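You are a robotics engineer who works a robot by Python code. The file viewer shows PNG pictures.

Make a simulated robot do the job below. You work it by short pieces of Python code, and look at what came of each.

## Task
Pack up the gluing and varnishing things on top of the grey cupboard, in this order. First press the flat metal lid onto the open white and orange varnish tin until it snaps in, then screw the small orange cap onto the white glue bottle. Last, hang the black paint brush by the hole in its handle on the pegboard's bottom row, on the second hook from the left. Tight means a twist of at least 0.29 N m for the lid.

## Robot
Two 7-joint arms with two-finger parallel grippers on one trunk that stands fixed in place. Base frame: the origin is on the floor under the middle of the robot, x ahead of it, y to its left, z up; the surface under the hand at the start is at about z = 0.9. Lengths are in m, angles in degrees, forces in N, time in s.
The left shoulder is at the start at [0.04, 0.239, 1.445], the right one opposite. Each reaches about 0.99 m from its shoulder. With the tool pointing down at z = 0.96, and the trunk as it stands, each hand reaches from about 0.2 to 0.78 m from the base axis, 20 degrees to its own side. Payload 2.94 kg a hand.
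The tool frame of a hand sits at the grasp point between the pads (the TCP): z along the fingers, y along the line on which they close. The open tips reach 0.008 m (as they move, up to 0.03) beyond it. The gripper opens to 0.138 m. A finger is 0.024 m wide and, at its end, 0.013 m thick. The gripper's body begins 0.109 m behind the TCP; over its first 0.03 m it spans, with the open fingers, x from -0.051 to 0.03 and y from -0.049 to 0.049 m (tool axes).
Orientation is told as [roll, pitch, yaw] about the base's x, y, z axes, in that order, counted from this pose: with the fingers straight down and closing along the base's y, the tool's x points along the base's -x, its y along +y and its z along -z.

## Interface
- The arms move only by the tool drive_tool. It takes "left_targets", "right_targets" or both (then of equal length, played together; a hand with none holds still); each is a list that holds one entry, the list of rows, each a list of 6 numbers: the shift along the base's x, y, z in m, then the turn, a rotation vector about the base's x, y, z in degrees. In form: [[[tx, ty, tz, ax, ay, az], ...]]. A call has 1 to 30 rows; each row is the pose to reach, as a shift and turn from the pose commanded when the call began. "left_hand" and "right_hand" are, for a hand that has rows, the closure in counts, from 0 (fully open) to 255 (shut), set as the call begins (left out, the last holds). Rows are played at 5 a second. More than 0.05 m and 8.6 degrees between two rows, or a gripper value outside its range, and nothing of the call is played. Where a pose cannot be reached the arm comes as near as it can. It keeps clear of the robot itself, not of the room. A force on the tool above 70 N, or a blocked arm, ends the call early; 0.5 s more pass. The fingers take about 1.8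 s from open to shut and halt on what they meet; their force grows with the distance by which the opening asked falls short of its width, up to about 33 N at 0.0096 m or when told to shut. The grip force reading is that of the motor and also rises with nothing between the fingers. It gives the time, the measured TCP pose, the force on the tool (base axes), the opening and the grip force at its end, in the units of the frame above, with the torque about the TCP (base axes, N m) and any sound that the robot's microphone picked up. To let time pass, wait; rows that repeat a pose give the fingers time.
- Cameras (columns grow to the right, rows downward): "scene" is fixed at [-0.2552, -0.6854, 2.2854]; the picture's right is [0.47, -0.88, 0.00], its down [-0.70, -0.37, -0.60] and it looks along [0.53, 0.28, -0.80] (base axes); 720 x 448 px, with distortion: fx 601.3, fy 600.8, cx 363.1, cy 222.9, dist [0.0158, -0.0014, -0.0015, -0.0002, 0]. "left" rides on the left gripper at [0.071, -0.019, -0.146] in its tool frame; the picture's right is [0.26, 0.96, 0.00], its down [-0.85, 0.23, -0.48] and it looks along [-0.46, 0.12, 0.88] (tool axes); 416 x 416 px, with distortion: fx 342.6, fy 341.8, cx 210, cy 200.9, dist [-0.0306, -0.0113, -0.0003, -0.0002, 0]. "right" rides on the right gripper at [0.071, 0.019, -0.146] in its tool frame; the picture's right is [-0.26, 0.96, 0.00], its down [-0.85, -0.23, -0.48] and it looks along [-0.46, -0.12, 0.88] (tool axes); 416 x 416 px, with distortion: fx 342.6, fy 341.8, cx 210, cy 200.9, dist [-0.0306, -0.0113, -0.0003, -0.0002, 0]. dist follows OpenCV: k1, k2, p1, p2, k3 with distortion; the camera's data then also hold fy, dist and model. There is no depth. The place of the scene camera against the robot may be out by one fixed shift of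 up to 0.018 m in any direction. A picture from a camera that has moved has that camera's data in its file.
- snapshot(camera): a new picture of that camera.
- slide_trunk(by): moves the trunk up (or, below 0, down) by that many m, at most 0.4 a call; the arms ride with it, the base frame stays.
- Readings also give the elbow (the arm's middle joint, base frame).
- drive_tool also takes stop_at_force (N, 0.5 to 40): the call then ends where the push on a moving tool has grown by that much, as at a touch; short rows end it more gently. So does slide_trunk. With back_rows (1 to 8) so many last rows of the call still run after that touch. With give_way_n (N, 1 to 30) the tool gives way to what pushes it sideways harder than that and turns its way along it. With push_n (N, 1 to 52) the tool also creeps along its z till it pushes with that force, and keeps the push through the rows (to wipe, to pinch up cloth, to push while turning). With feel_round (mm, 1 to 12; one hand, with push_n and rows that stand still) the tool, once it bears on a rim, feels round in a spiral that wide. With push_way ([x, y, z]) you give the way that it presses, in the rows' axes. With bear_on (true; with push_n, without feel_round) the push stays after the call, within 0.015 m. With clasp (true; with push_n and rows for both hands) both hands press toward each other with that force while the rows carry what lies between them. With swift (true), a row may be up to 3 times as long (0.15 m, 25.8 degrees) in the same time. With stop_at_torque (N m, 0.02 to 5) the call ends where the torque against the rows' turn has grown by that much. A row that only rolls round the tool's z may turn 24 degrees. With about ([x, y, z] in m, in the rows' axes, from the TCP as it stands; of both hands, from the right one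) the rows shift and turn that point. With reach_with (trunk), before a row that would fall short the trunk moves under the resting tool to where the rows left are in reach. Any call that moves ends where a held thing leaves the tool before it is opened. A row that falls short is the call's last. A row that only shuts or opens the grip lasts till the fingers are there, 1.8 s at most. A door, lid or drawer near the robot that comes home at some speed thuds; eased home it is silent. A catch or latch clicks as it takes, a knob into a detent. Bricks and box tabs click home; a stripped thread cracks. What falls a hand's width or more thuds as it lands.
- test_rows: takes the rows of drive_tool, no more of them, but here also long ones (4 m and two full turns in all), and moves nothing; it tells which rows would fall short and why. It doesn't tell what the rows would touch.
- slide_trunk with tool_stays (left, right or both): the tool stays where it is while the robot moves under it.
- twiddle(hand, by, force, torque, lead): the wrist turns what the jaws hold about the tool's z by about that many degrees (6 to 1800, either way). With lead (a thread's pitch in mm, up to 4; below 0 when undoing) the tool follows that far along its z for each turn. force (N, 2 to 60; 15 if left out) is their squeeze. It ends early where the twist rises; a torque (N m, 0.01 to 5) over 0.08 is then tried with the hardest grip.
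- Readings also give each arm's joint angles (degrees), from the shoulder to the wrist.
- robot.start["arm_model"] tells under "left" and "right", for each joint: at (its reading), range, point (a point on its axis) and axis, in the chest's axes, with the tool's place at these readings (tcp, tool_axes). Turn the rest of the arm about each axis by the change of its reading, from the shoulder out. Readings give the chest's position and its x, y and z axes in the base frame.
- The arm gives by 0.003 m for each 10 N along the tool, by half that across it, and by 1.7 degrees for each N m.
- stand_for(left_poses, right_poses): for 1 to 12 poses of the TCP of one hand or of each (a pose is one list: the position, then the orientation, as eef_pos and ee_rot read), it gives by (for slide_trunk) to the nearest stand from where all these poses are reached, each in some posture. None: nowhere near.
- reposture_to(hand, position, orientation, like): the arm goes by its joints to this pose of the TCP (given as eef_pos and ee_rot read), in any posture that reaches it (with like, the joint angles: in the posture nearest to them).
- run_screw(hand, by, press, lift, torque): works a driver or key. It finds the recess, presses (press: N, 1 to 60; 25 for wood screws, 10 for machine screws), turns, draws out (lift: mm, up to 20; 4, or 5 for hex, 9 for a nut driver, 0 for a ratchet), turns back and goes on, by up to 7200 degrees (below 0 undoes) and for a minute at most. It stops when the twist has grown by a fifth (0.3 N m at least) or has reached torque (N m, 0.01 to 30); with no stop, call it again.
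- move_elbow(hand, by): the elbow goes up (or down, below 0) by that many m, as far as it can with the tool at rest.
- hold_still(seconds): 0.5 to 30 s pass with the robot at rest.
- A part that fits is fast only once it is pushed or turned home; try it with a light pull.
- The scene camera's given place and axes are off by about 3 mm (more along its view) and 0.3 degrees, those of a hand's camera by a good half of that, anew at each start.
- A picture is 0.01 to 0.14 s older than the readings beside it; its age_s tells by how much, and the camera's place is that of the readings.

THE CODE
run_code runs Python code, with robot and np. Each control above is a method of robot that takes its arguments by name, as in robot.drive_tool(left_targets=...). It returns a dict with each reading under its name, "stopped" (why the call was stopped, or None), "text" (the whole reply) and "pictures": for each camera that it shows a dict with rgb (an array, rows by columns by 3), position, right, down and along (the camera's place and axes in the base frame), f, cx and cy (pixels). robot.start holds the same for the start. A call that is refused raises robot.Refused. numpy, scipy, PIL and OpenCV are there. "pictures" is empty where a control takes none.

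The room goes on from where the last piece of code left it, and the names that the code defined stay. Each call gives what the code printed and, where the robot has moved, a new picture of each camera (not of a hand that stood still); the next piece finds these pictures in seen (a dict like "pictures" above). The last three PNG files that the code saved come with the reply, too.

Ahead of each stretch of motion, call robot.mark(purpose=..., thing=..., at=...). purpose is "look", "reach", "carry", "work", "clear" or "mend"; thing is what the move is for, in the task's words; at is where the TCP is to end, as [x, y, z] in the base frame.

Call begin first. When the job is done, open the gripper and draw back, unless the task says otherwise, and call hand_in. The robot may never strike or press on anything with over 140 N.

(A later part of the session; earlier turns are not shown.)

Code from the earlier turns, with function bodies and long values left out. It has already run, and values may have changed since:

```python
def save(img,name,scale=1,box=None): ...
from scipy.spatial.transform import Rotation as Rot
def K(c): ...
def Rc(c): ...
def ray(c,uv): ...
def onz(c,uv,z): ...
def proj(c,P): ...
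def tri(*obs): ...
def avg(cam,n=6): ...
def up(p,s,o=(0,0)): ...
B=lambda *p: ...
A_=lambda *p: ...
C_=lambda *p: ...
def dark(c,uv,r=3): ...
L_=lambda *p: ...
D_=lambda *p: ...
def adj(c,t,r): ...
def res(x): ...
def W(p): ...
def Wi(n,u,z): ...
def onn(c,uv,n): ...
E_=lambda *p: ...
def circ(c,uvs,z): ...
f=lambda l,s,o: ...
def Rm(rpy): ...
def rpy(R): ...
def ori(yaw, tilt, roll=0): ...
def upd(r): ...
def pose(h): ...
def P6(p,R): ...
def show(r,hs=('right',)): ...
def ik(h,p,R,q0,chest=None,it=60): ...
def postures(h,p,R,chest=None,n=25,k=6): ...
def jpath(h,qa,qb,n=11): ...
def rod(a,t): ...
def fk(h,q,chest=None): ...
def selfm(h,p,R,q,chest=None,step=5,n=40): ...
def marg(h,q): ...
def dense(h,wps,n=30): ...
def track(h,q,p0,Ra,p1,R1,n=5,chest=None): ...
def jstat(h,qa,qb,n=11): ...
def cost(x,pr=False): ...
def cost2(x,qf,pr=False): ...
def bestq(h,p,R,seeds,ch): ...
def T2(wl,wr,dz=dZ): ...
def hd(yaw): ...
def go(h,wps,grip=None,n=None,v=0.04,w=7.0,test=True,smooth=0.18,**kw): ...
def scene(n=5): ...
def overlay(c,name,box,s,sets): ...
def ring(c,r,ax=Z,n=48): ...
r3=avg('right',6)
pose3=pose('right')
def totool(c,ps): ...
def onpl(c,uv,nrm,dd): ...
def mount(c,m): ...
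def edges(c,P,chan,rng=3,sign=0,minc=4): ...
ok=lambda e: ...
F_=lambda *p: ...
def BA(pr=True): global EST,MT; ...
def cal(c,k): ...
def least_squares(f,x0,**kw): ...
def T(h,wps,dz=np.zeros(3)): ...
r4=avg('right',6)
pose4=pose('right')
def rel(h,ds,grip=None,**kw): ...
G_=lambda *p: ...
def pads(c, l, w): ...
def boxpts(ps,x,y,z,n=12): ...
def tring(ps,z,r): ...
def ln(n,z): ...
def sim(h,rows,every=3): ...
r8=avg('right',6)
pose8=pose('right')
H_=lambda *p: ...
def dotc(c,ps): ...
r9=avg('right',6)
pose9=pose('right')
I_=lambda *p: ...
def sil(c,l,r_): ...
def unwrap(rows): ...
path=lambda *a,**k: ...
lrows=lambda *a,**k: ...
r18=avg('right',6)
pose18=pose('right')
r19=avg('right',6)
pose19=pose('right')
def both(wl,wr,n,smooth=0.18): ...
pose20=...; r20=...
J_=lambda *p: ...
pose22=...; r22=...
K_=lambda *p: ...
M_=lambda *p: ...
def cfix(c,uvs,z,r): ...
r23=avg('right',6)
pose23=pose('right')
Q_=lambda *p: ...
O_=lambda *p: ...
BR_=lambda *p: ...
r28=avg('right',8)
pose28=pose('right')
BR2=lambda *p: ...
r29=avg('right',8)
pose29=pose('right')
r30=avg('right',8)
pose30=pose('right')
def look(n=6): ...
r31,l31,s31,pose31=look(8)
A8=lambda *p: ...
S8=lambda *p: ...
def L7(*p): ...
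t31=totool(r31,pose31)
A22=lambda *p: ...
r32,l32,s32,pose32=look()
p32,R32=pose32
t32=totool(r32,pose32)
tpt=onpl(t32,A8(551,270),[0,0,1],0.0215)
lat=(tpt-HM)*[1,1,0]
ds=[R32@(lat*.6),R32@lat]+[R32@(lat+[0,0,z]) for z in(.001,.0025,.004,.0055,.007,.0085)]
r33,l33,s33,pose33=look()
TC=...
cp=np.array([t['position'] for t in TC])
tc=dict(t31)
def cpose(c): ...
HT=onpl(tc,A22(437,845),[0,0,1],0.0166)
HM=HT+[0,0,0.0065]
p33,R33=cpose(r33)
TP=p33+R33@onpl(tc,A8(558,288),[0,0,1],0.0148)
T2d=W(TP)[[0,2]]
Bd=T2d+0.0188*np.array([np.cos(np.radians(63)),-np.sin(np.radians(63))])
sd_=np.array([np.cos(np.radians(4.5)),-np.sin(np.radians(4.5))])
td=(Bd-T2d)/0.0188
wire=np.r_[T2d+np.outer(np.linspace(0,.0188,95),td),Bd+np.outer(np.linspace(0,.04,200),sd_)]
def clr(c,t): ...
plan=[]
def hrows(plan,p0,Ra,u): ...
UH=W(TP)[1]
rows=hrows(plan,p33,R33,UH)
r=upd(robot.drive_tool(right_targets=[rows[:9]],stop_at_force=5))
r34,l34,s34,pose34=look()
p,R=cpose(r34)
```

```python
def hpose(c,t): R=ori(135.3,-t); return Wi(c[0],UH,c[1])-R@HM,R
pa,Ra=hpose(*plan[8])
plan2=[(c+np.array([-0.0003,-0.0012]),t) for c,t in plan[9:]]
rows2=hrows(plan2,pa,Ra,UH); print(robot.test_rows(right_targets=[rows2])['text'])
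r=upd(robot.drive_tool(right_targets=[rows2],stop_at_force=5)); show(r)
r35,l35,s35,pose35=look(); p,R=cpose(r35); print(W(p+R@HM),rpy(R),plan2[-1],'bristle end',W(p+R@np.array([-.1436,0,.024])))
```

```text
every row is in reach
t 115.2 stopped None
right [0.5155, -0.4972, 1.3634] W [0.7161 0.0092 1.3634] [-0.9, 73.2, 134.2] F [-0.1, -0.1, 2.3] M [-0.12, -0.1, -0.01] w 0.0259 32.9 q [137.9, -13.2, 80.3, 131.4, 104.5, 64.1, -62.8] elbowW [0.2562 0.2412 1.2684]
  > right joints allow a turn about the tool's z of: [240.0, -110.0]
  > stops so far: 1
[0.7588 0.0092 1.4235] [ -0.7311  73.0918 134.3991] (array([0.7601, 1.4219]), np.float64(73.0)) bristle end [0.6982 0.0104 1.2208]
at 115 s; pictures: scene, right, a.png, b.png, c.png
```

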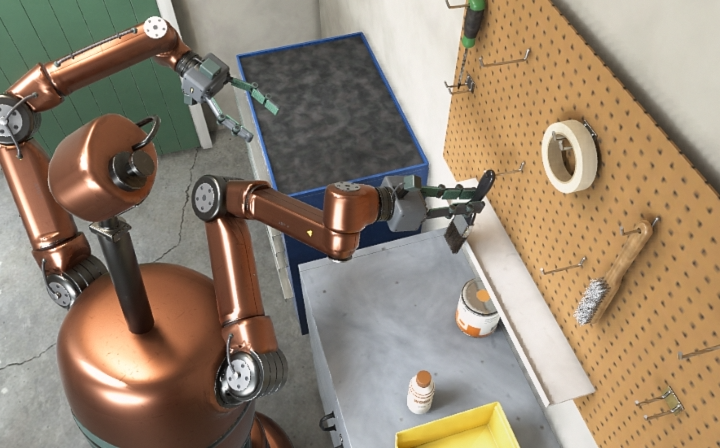

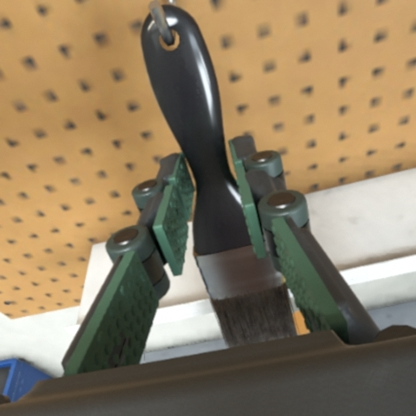

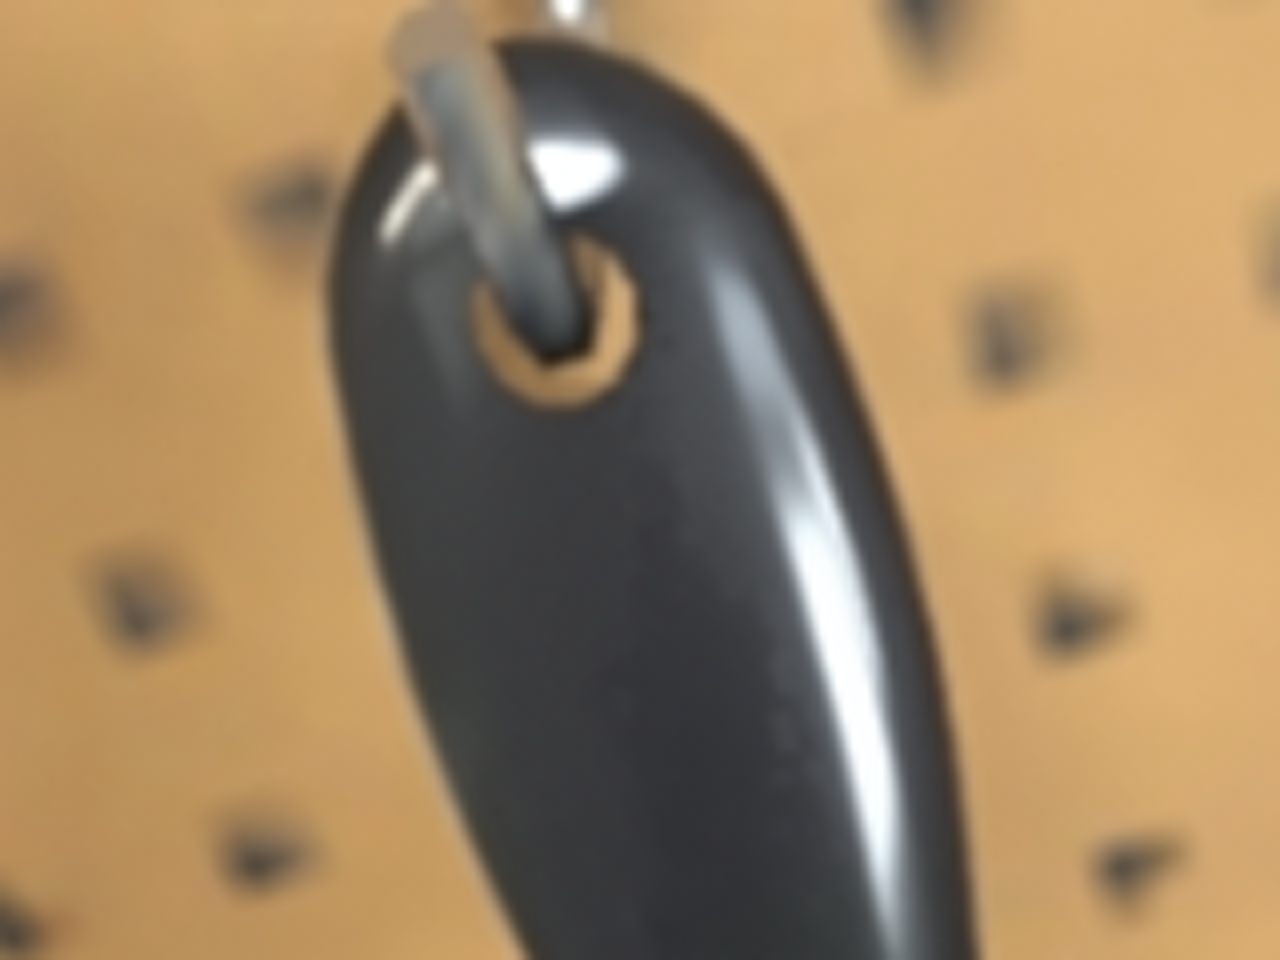

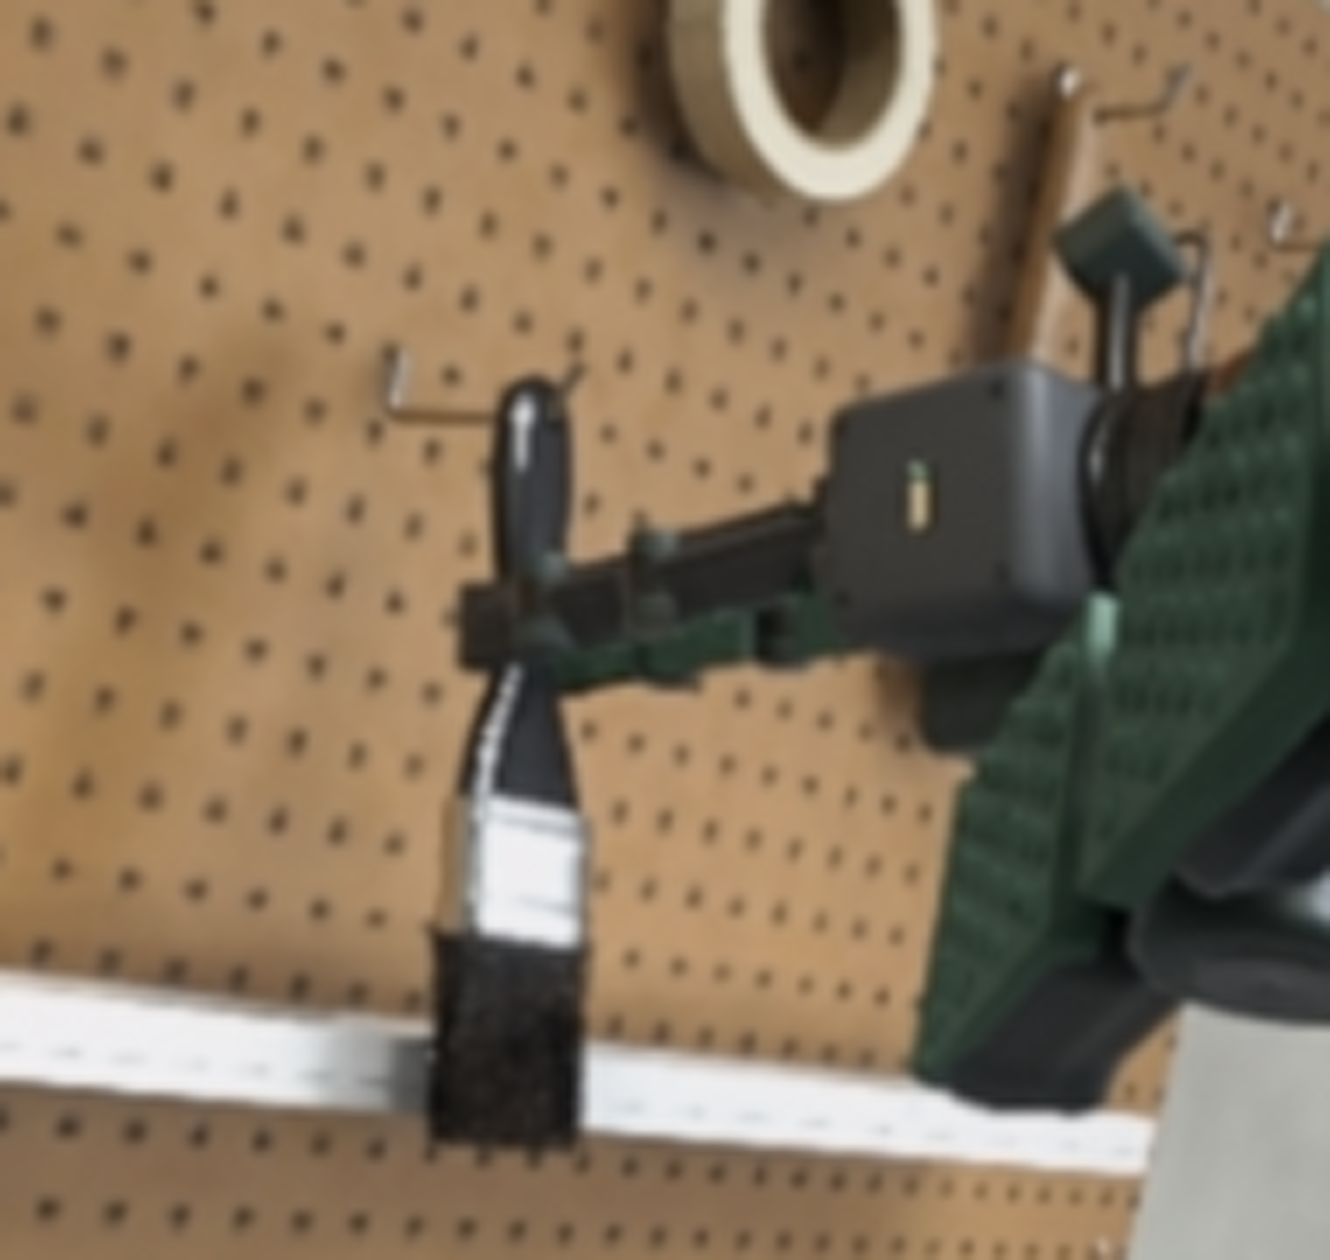

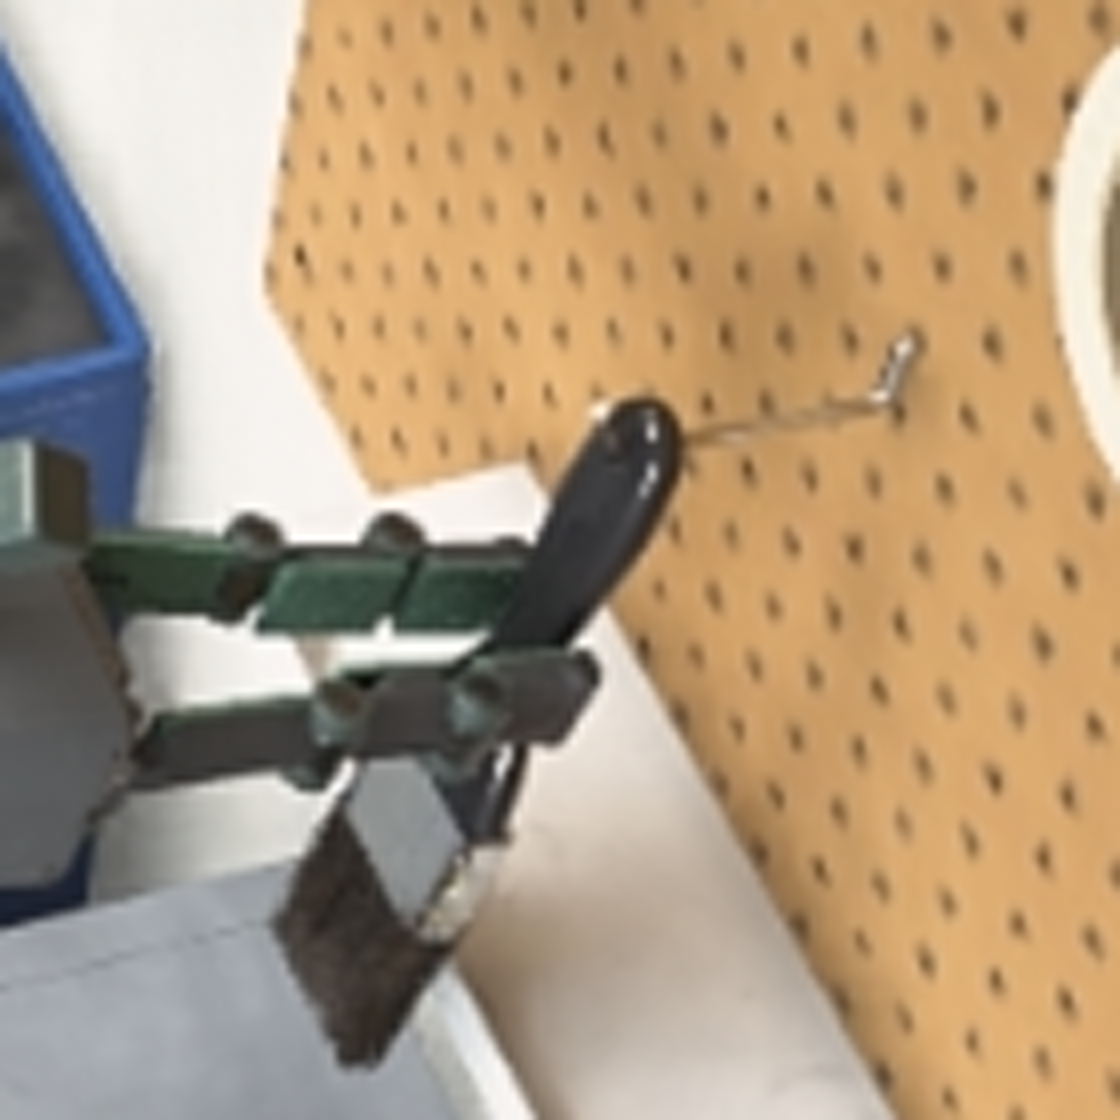

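```python
pa,Ra=hpose(*plan2[-1]); c=plan2[-1][0]
plan3=[(c+np.array([0.001*i,0.0007-0.00008*i]),73+0.9*i) for i in(1,2,3,4)]; plan3+= [plan3[-1]]*2
rows3=hrows(plan3,pa,Ra,UH); print(robot.test_rows(right_targets=[rows3])['text'])
r=upd(robot.drive_tool(right_targets=[rows3],stop_at_force=4)); show(r)
r36,l36,s36,pose36=look(); p,R=cpose(r36); print(W(p+R@HM),rpy(R),'bristle end',W(p+R@np.array([-.1436,0,.024])),'at lip',W(p+R@np.array([-.115,0,.031])))
```

```text
every row is in reach
t 116.7 stopped None
right [0.5219, -0.5015, 1.361] W [0.7237 0.0106 1.361 ] [-1.3, 76.5, 133.7] F [-1.3, 0.6, 0.7] M [0.1, 0.08, -0.02] w 0.0259 33.1 q [135.3, -13.6, 81.0, 133.1, 111.2, 62.8, -65.2] elbowW [0.2609 0.2502 1.2587]
  > right joints allow a turn about the tool's z of: [250.0, -130.0]
  > stops so far: 1
[0.7618 0.0091 1.4224] [ -1.0285  76.5063 134.1437] bristle end [0.7133 0.0104 1.2165] at lip [0.7268 0.0103 1.2426]
at 117 s; pictures: scene, right, a.png, b.png, c.png
```

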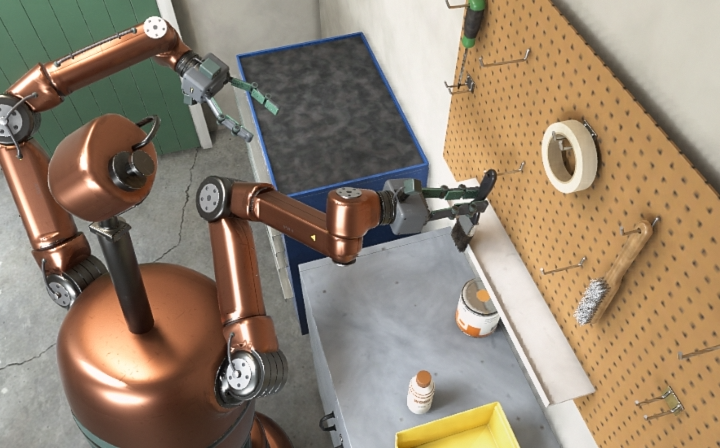

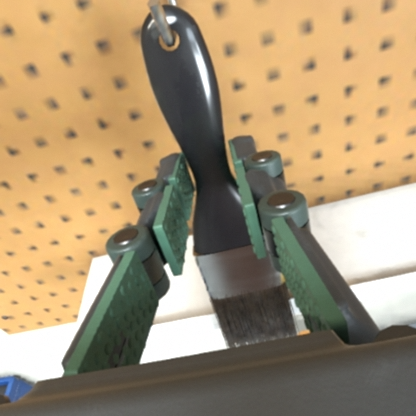

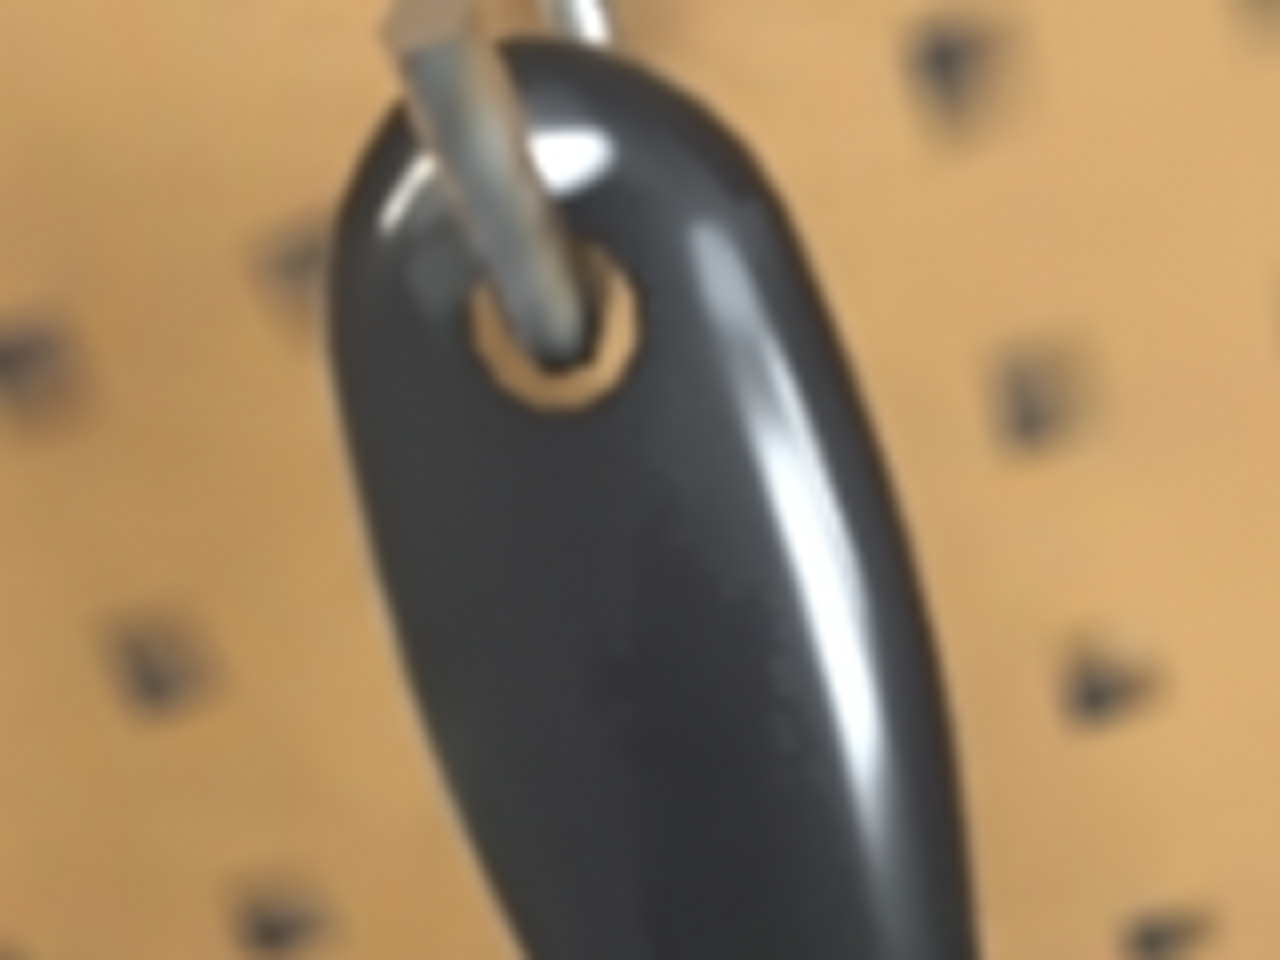

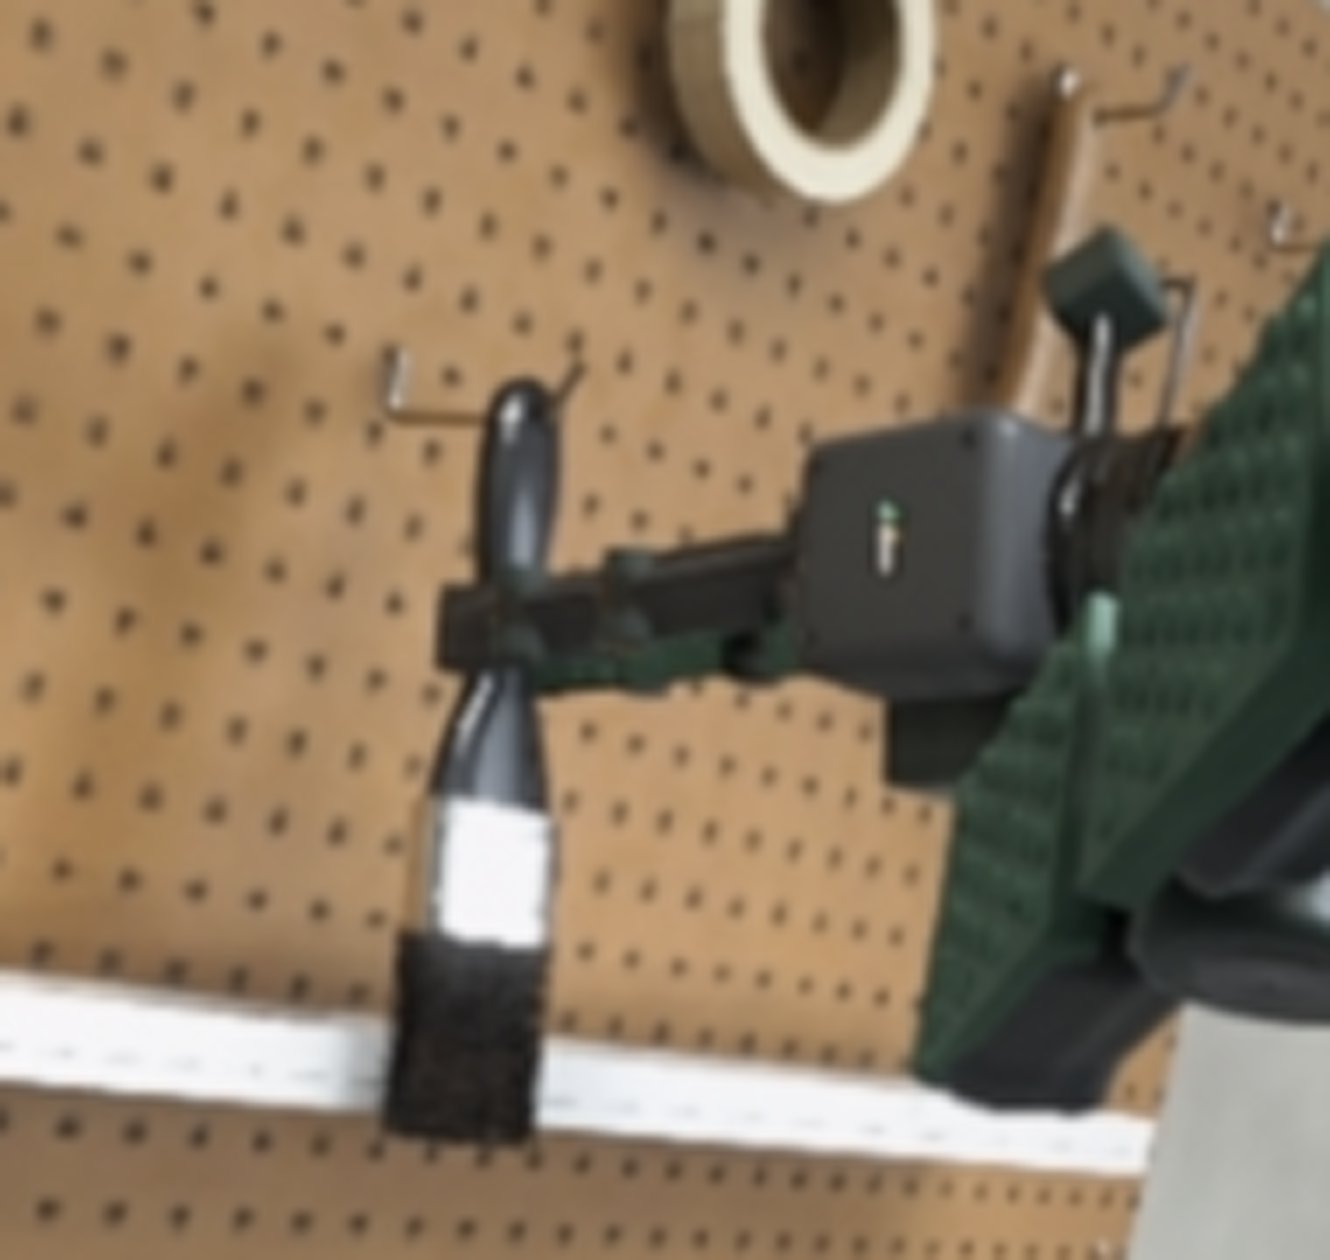

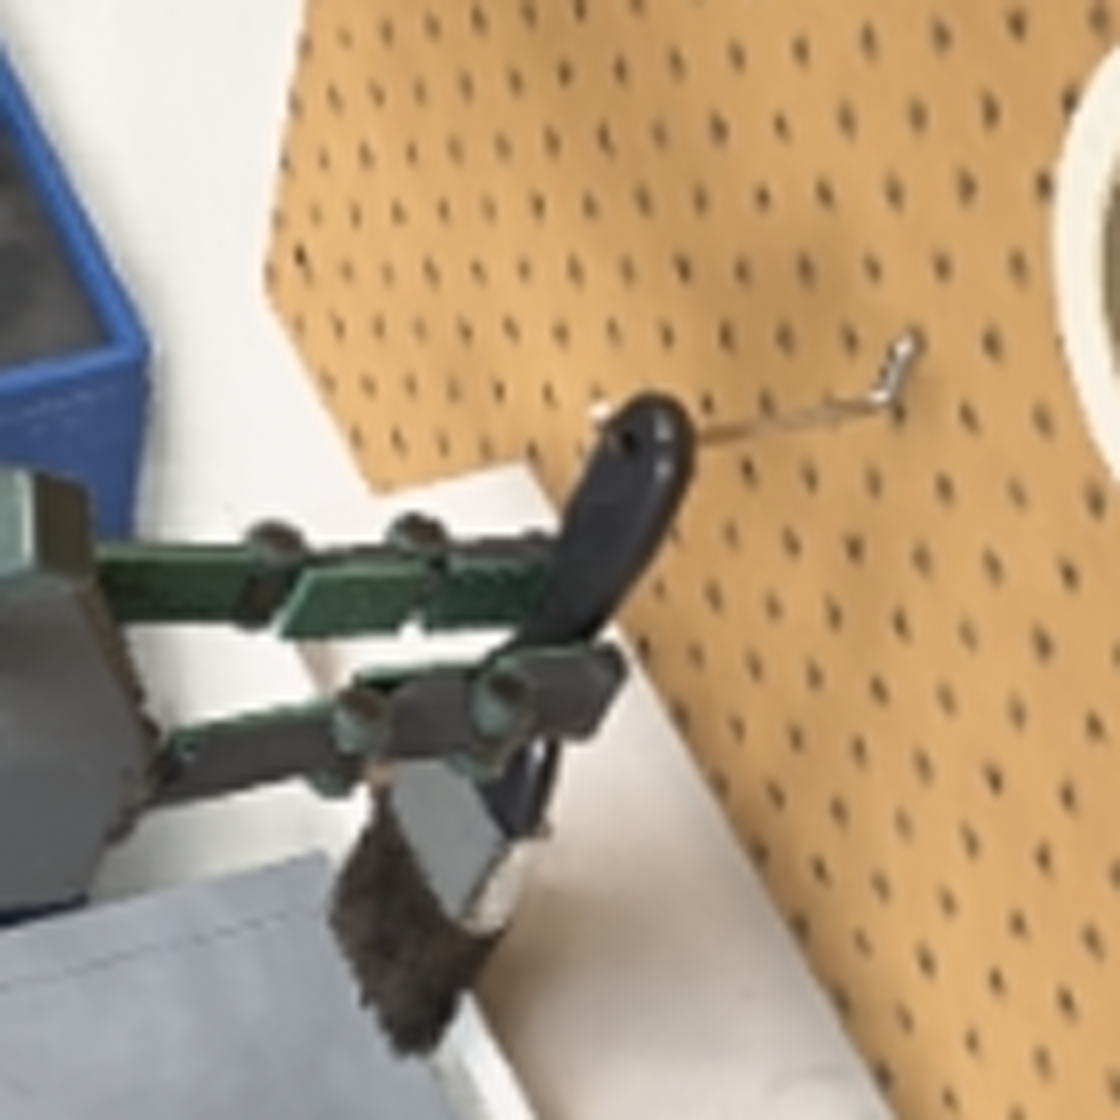

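```python
p,R=pose('right')
wps=[(p-0.045*R[:,2]+[0,0,0.003],ori(135.3,-72)),(Wi(0.60,0.0,1.35),ori(135.3,-45))]
robot.mark(purpose='clear',thing='black paint brush',at=[float(v) for v in wps[-1][0]])
rows=path('right',wps,n=12); print(robot.test_rows(right_targets=[rows])['text']); sim('right',rows)
r=rel('right',[[0,0,0]]*2,grip=150)
r37,l37,s37,pose37=look(3); save(r37['rgb'],'a.png',3)
```

```text
every row is in reach
2 [140. -16.  78. 133.  99.  65. -62.] tcp [0.686 0.011 1.372] wr [0.441 0.011 1.449] hub [ 0.413 -0.039  1.36 ] elb [0.23 0.24 1.27] 0.0
5 [146. -15.  75. 129.  82.  72. -56.] tcp [0.652 0.007 1.366] wr [0.424 0.007 1.485] hub [ 0.384 -0.052  1.407] elb [0.21 0.23 1.3 ] 0.0
8 [149. -14.  74. 124.  69.  80. -52.] tcp [0.621 0.003 1.356] wr [0.418 0.003 1.515] hub [ 0.367 -0.062  1.449] elb [0.2  0.21 1.32] 0.0
11 [151. -12.  73. 121.  61.  86. -50.] tcp [ 0.6  -0.    1.35] wr [ 0.418 -0.     1.532] hub [ 0.361 -0.068  1.475] elb [0.2  0.2  1.33] 0.0
t 117.7 stopped None
right [0.5231, -0.5024, 1.3606] W [0.7252 0.0108 1.3606] [-1.2, 76.5, 134.0] F [0.1, -0.3, 0.9] M [-0.03, -0.01, -0.03] w 0.0567 0.1 q [135.2, -13.5, 81.1, 133.0, 111.4, 62.8, -65.3] elbowW [0.2644 0.2487 1.2559]
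  > right joints allow a turn about the tool's z of: [250.0, -130.0]
  > stops so far: 1
at 118 s; pictures: scene, right, b.png, c.png, a.png
```

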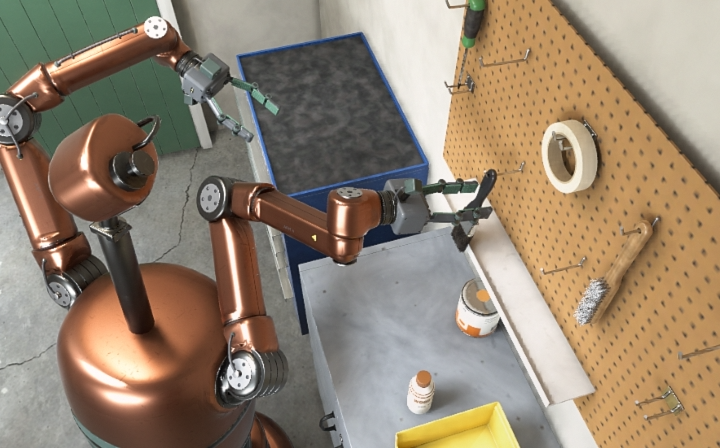

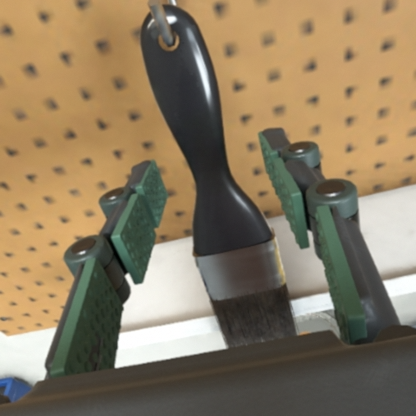

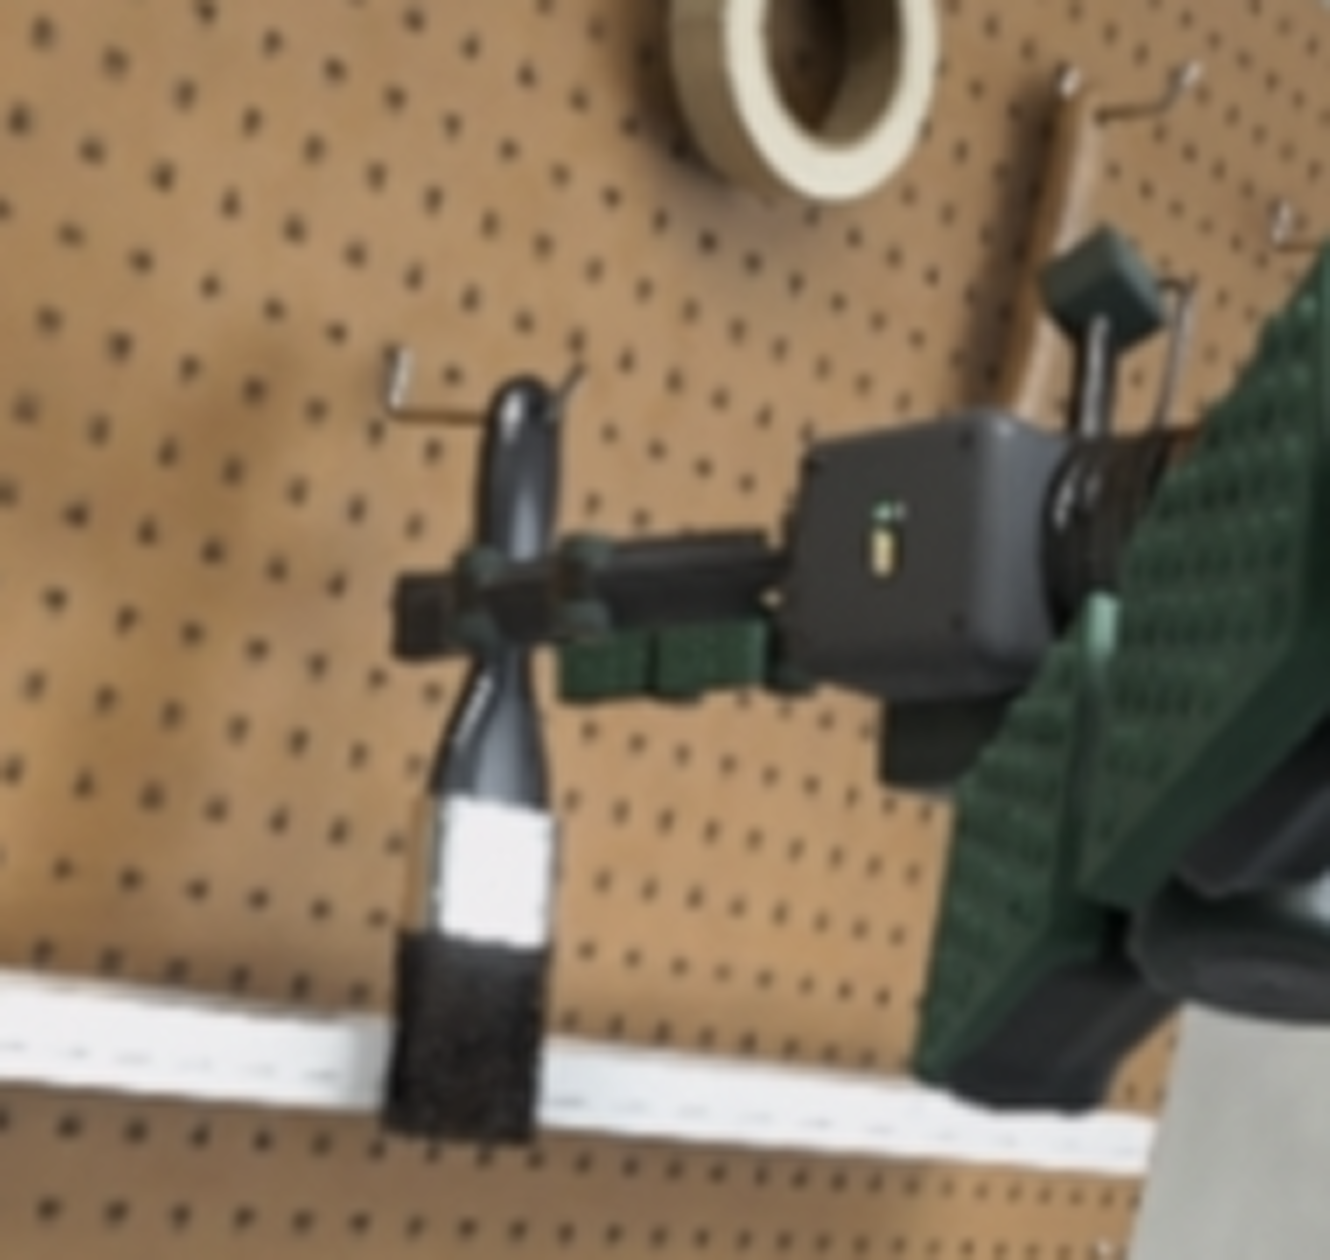

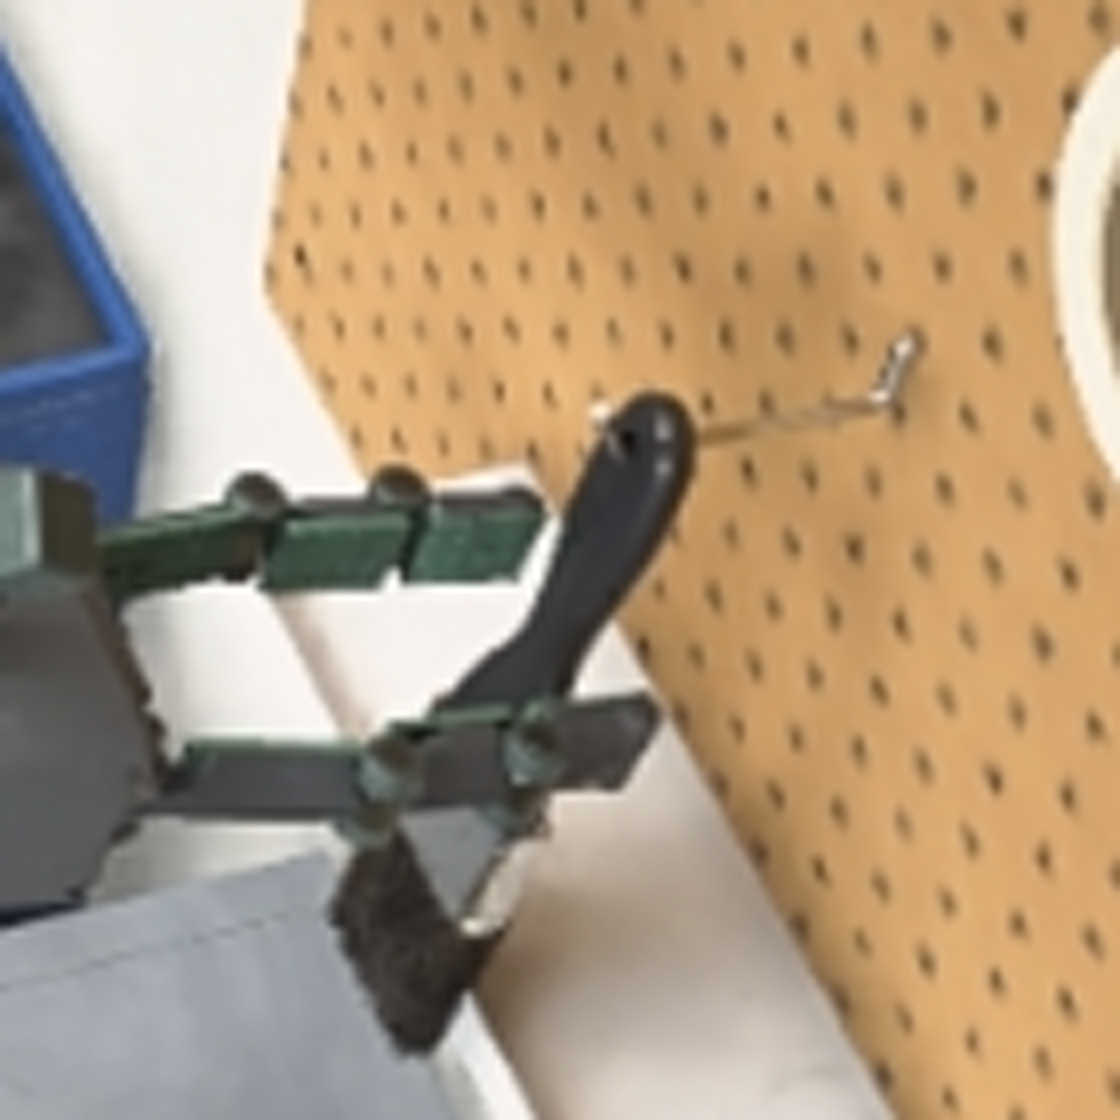

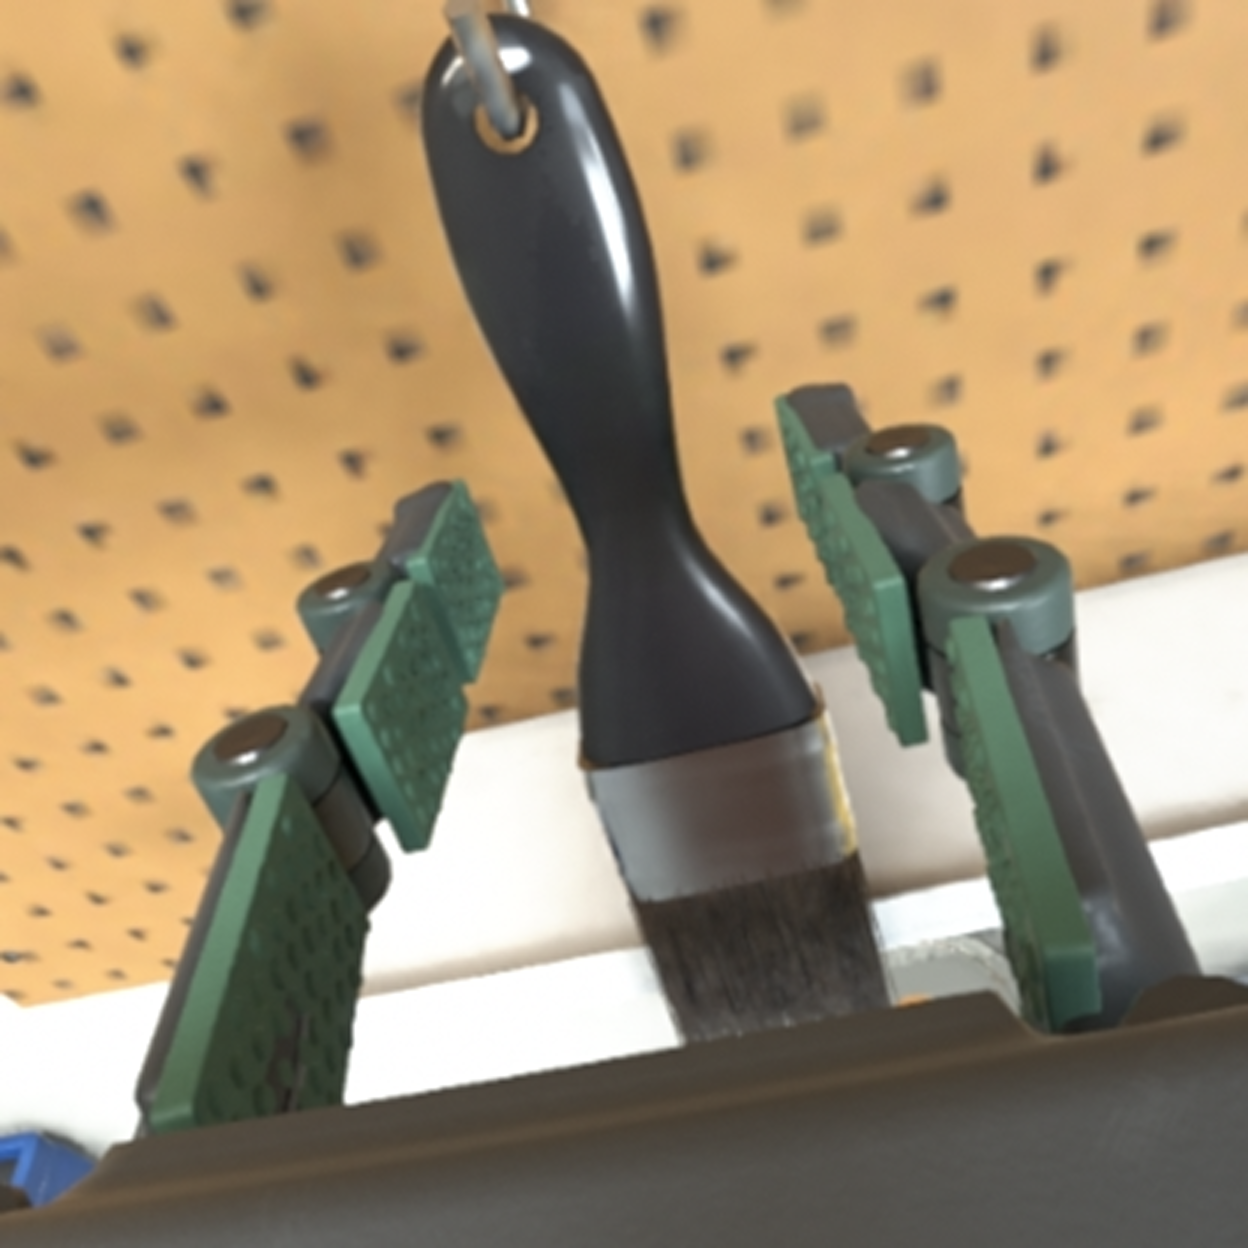

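```python
p,R=pose('right')
wps=[(p-0.045*R[:,2]+[0,0,0.003],ori(135.3,-72)),(Wi(0.565,0.0,1.33),ori(135.3,-35))]
robot.mark(purpose='clear',thing='black paint brush',at=[float(v) for v in wps[-1][0]])
r=go('right',wps,n=12,grip=0)
sF=scene(6); lF=avg('left',4); rF=avg('right',4)
save(sF['rgb'],'a.png',3,(290,0,720,448)); save(lF['rgb'][::-1,::-1],'b.png',3); save(rF['rgb'],'c.png',3)
```

```text
t 120.6 stopped None
right [0.4009, -0.3967, 1.332] W [0.564 0.    1.332] [-0.2, 35.6, 135.0] F [0.7, -0.3, -0.4] M [0.02, 0.0, 0.01] w 0.138 0.0 q [150.6, -11.2, 69.7, 118.3, 53.3, 95.3, -50.2] elbowW [0.2081 0.2058 1.3319]
  > right joints allow a turn about the tool's z of: [230.0, -130.0]
  > stops so far: 1
at 121 s; pictures: scene, right, a.png, b.png, c.png
```

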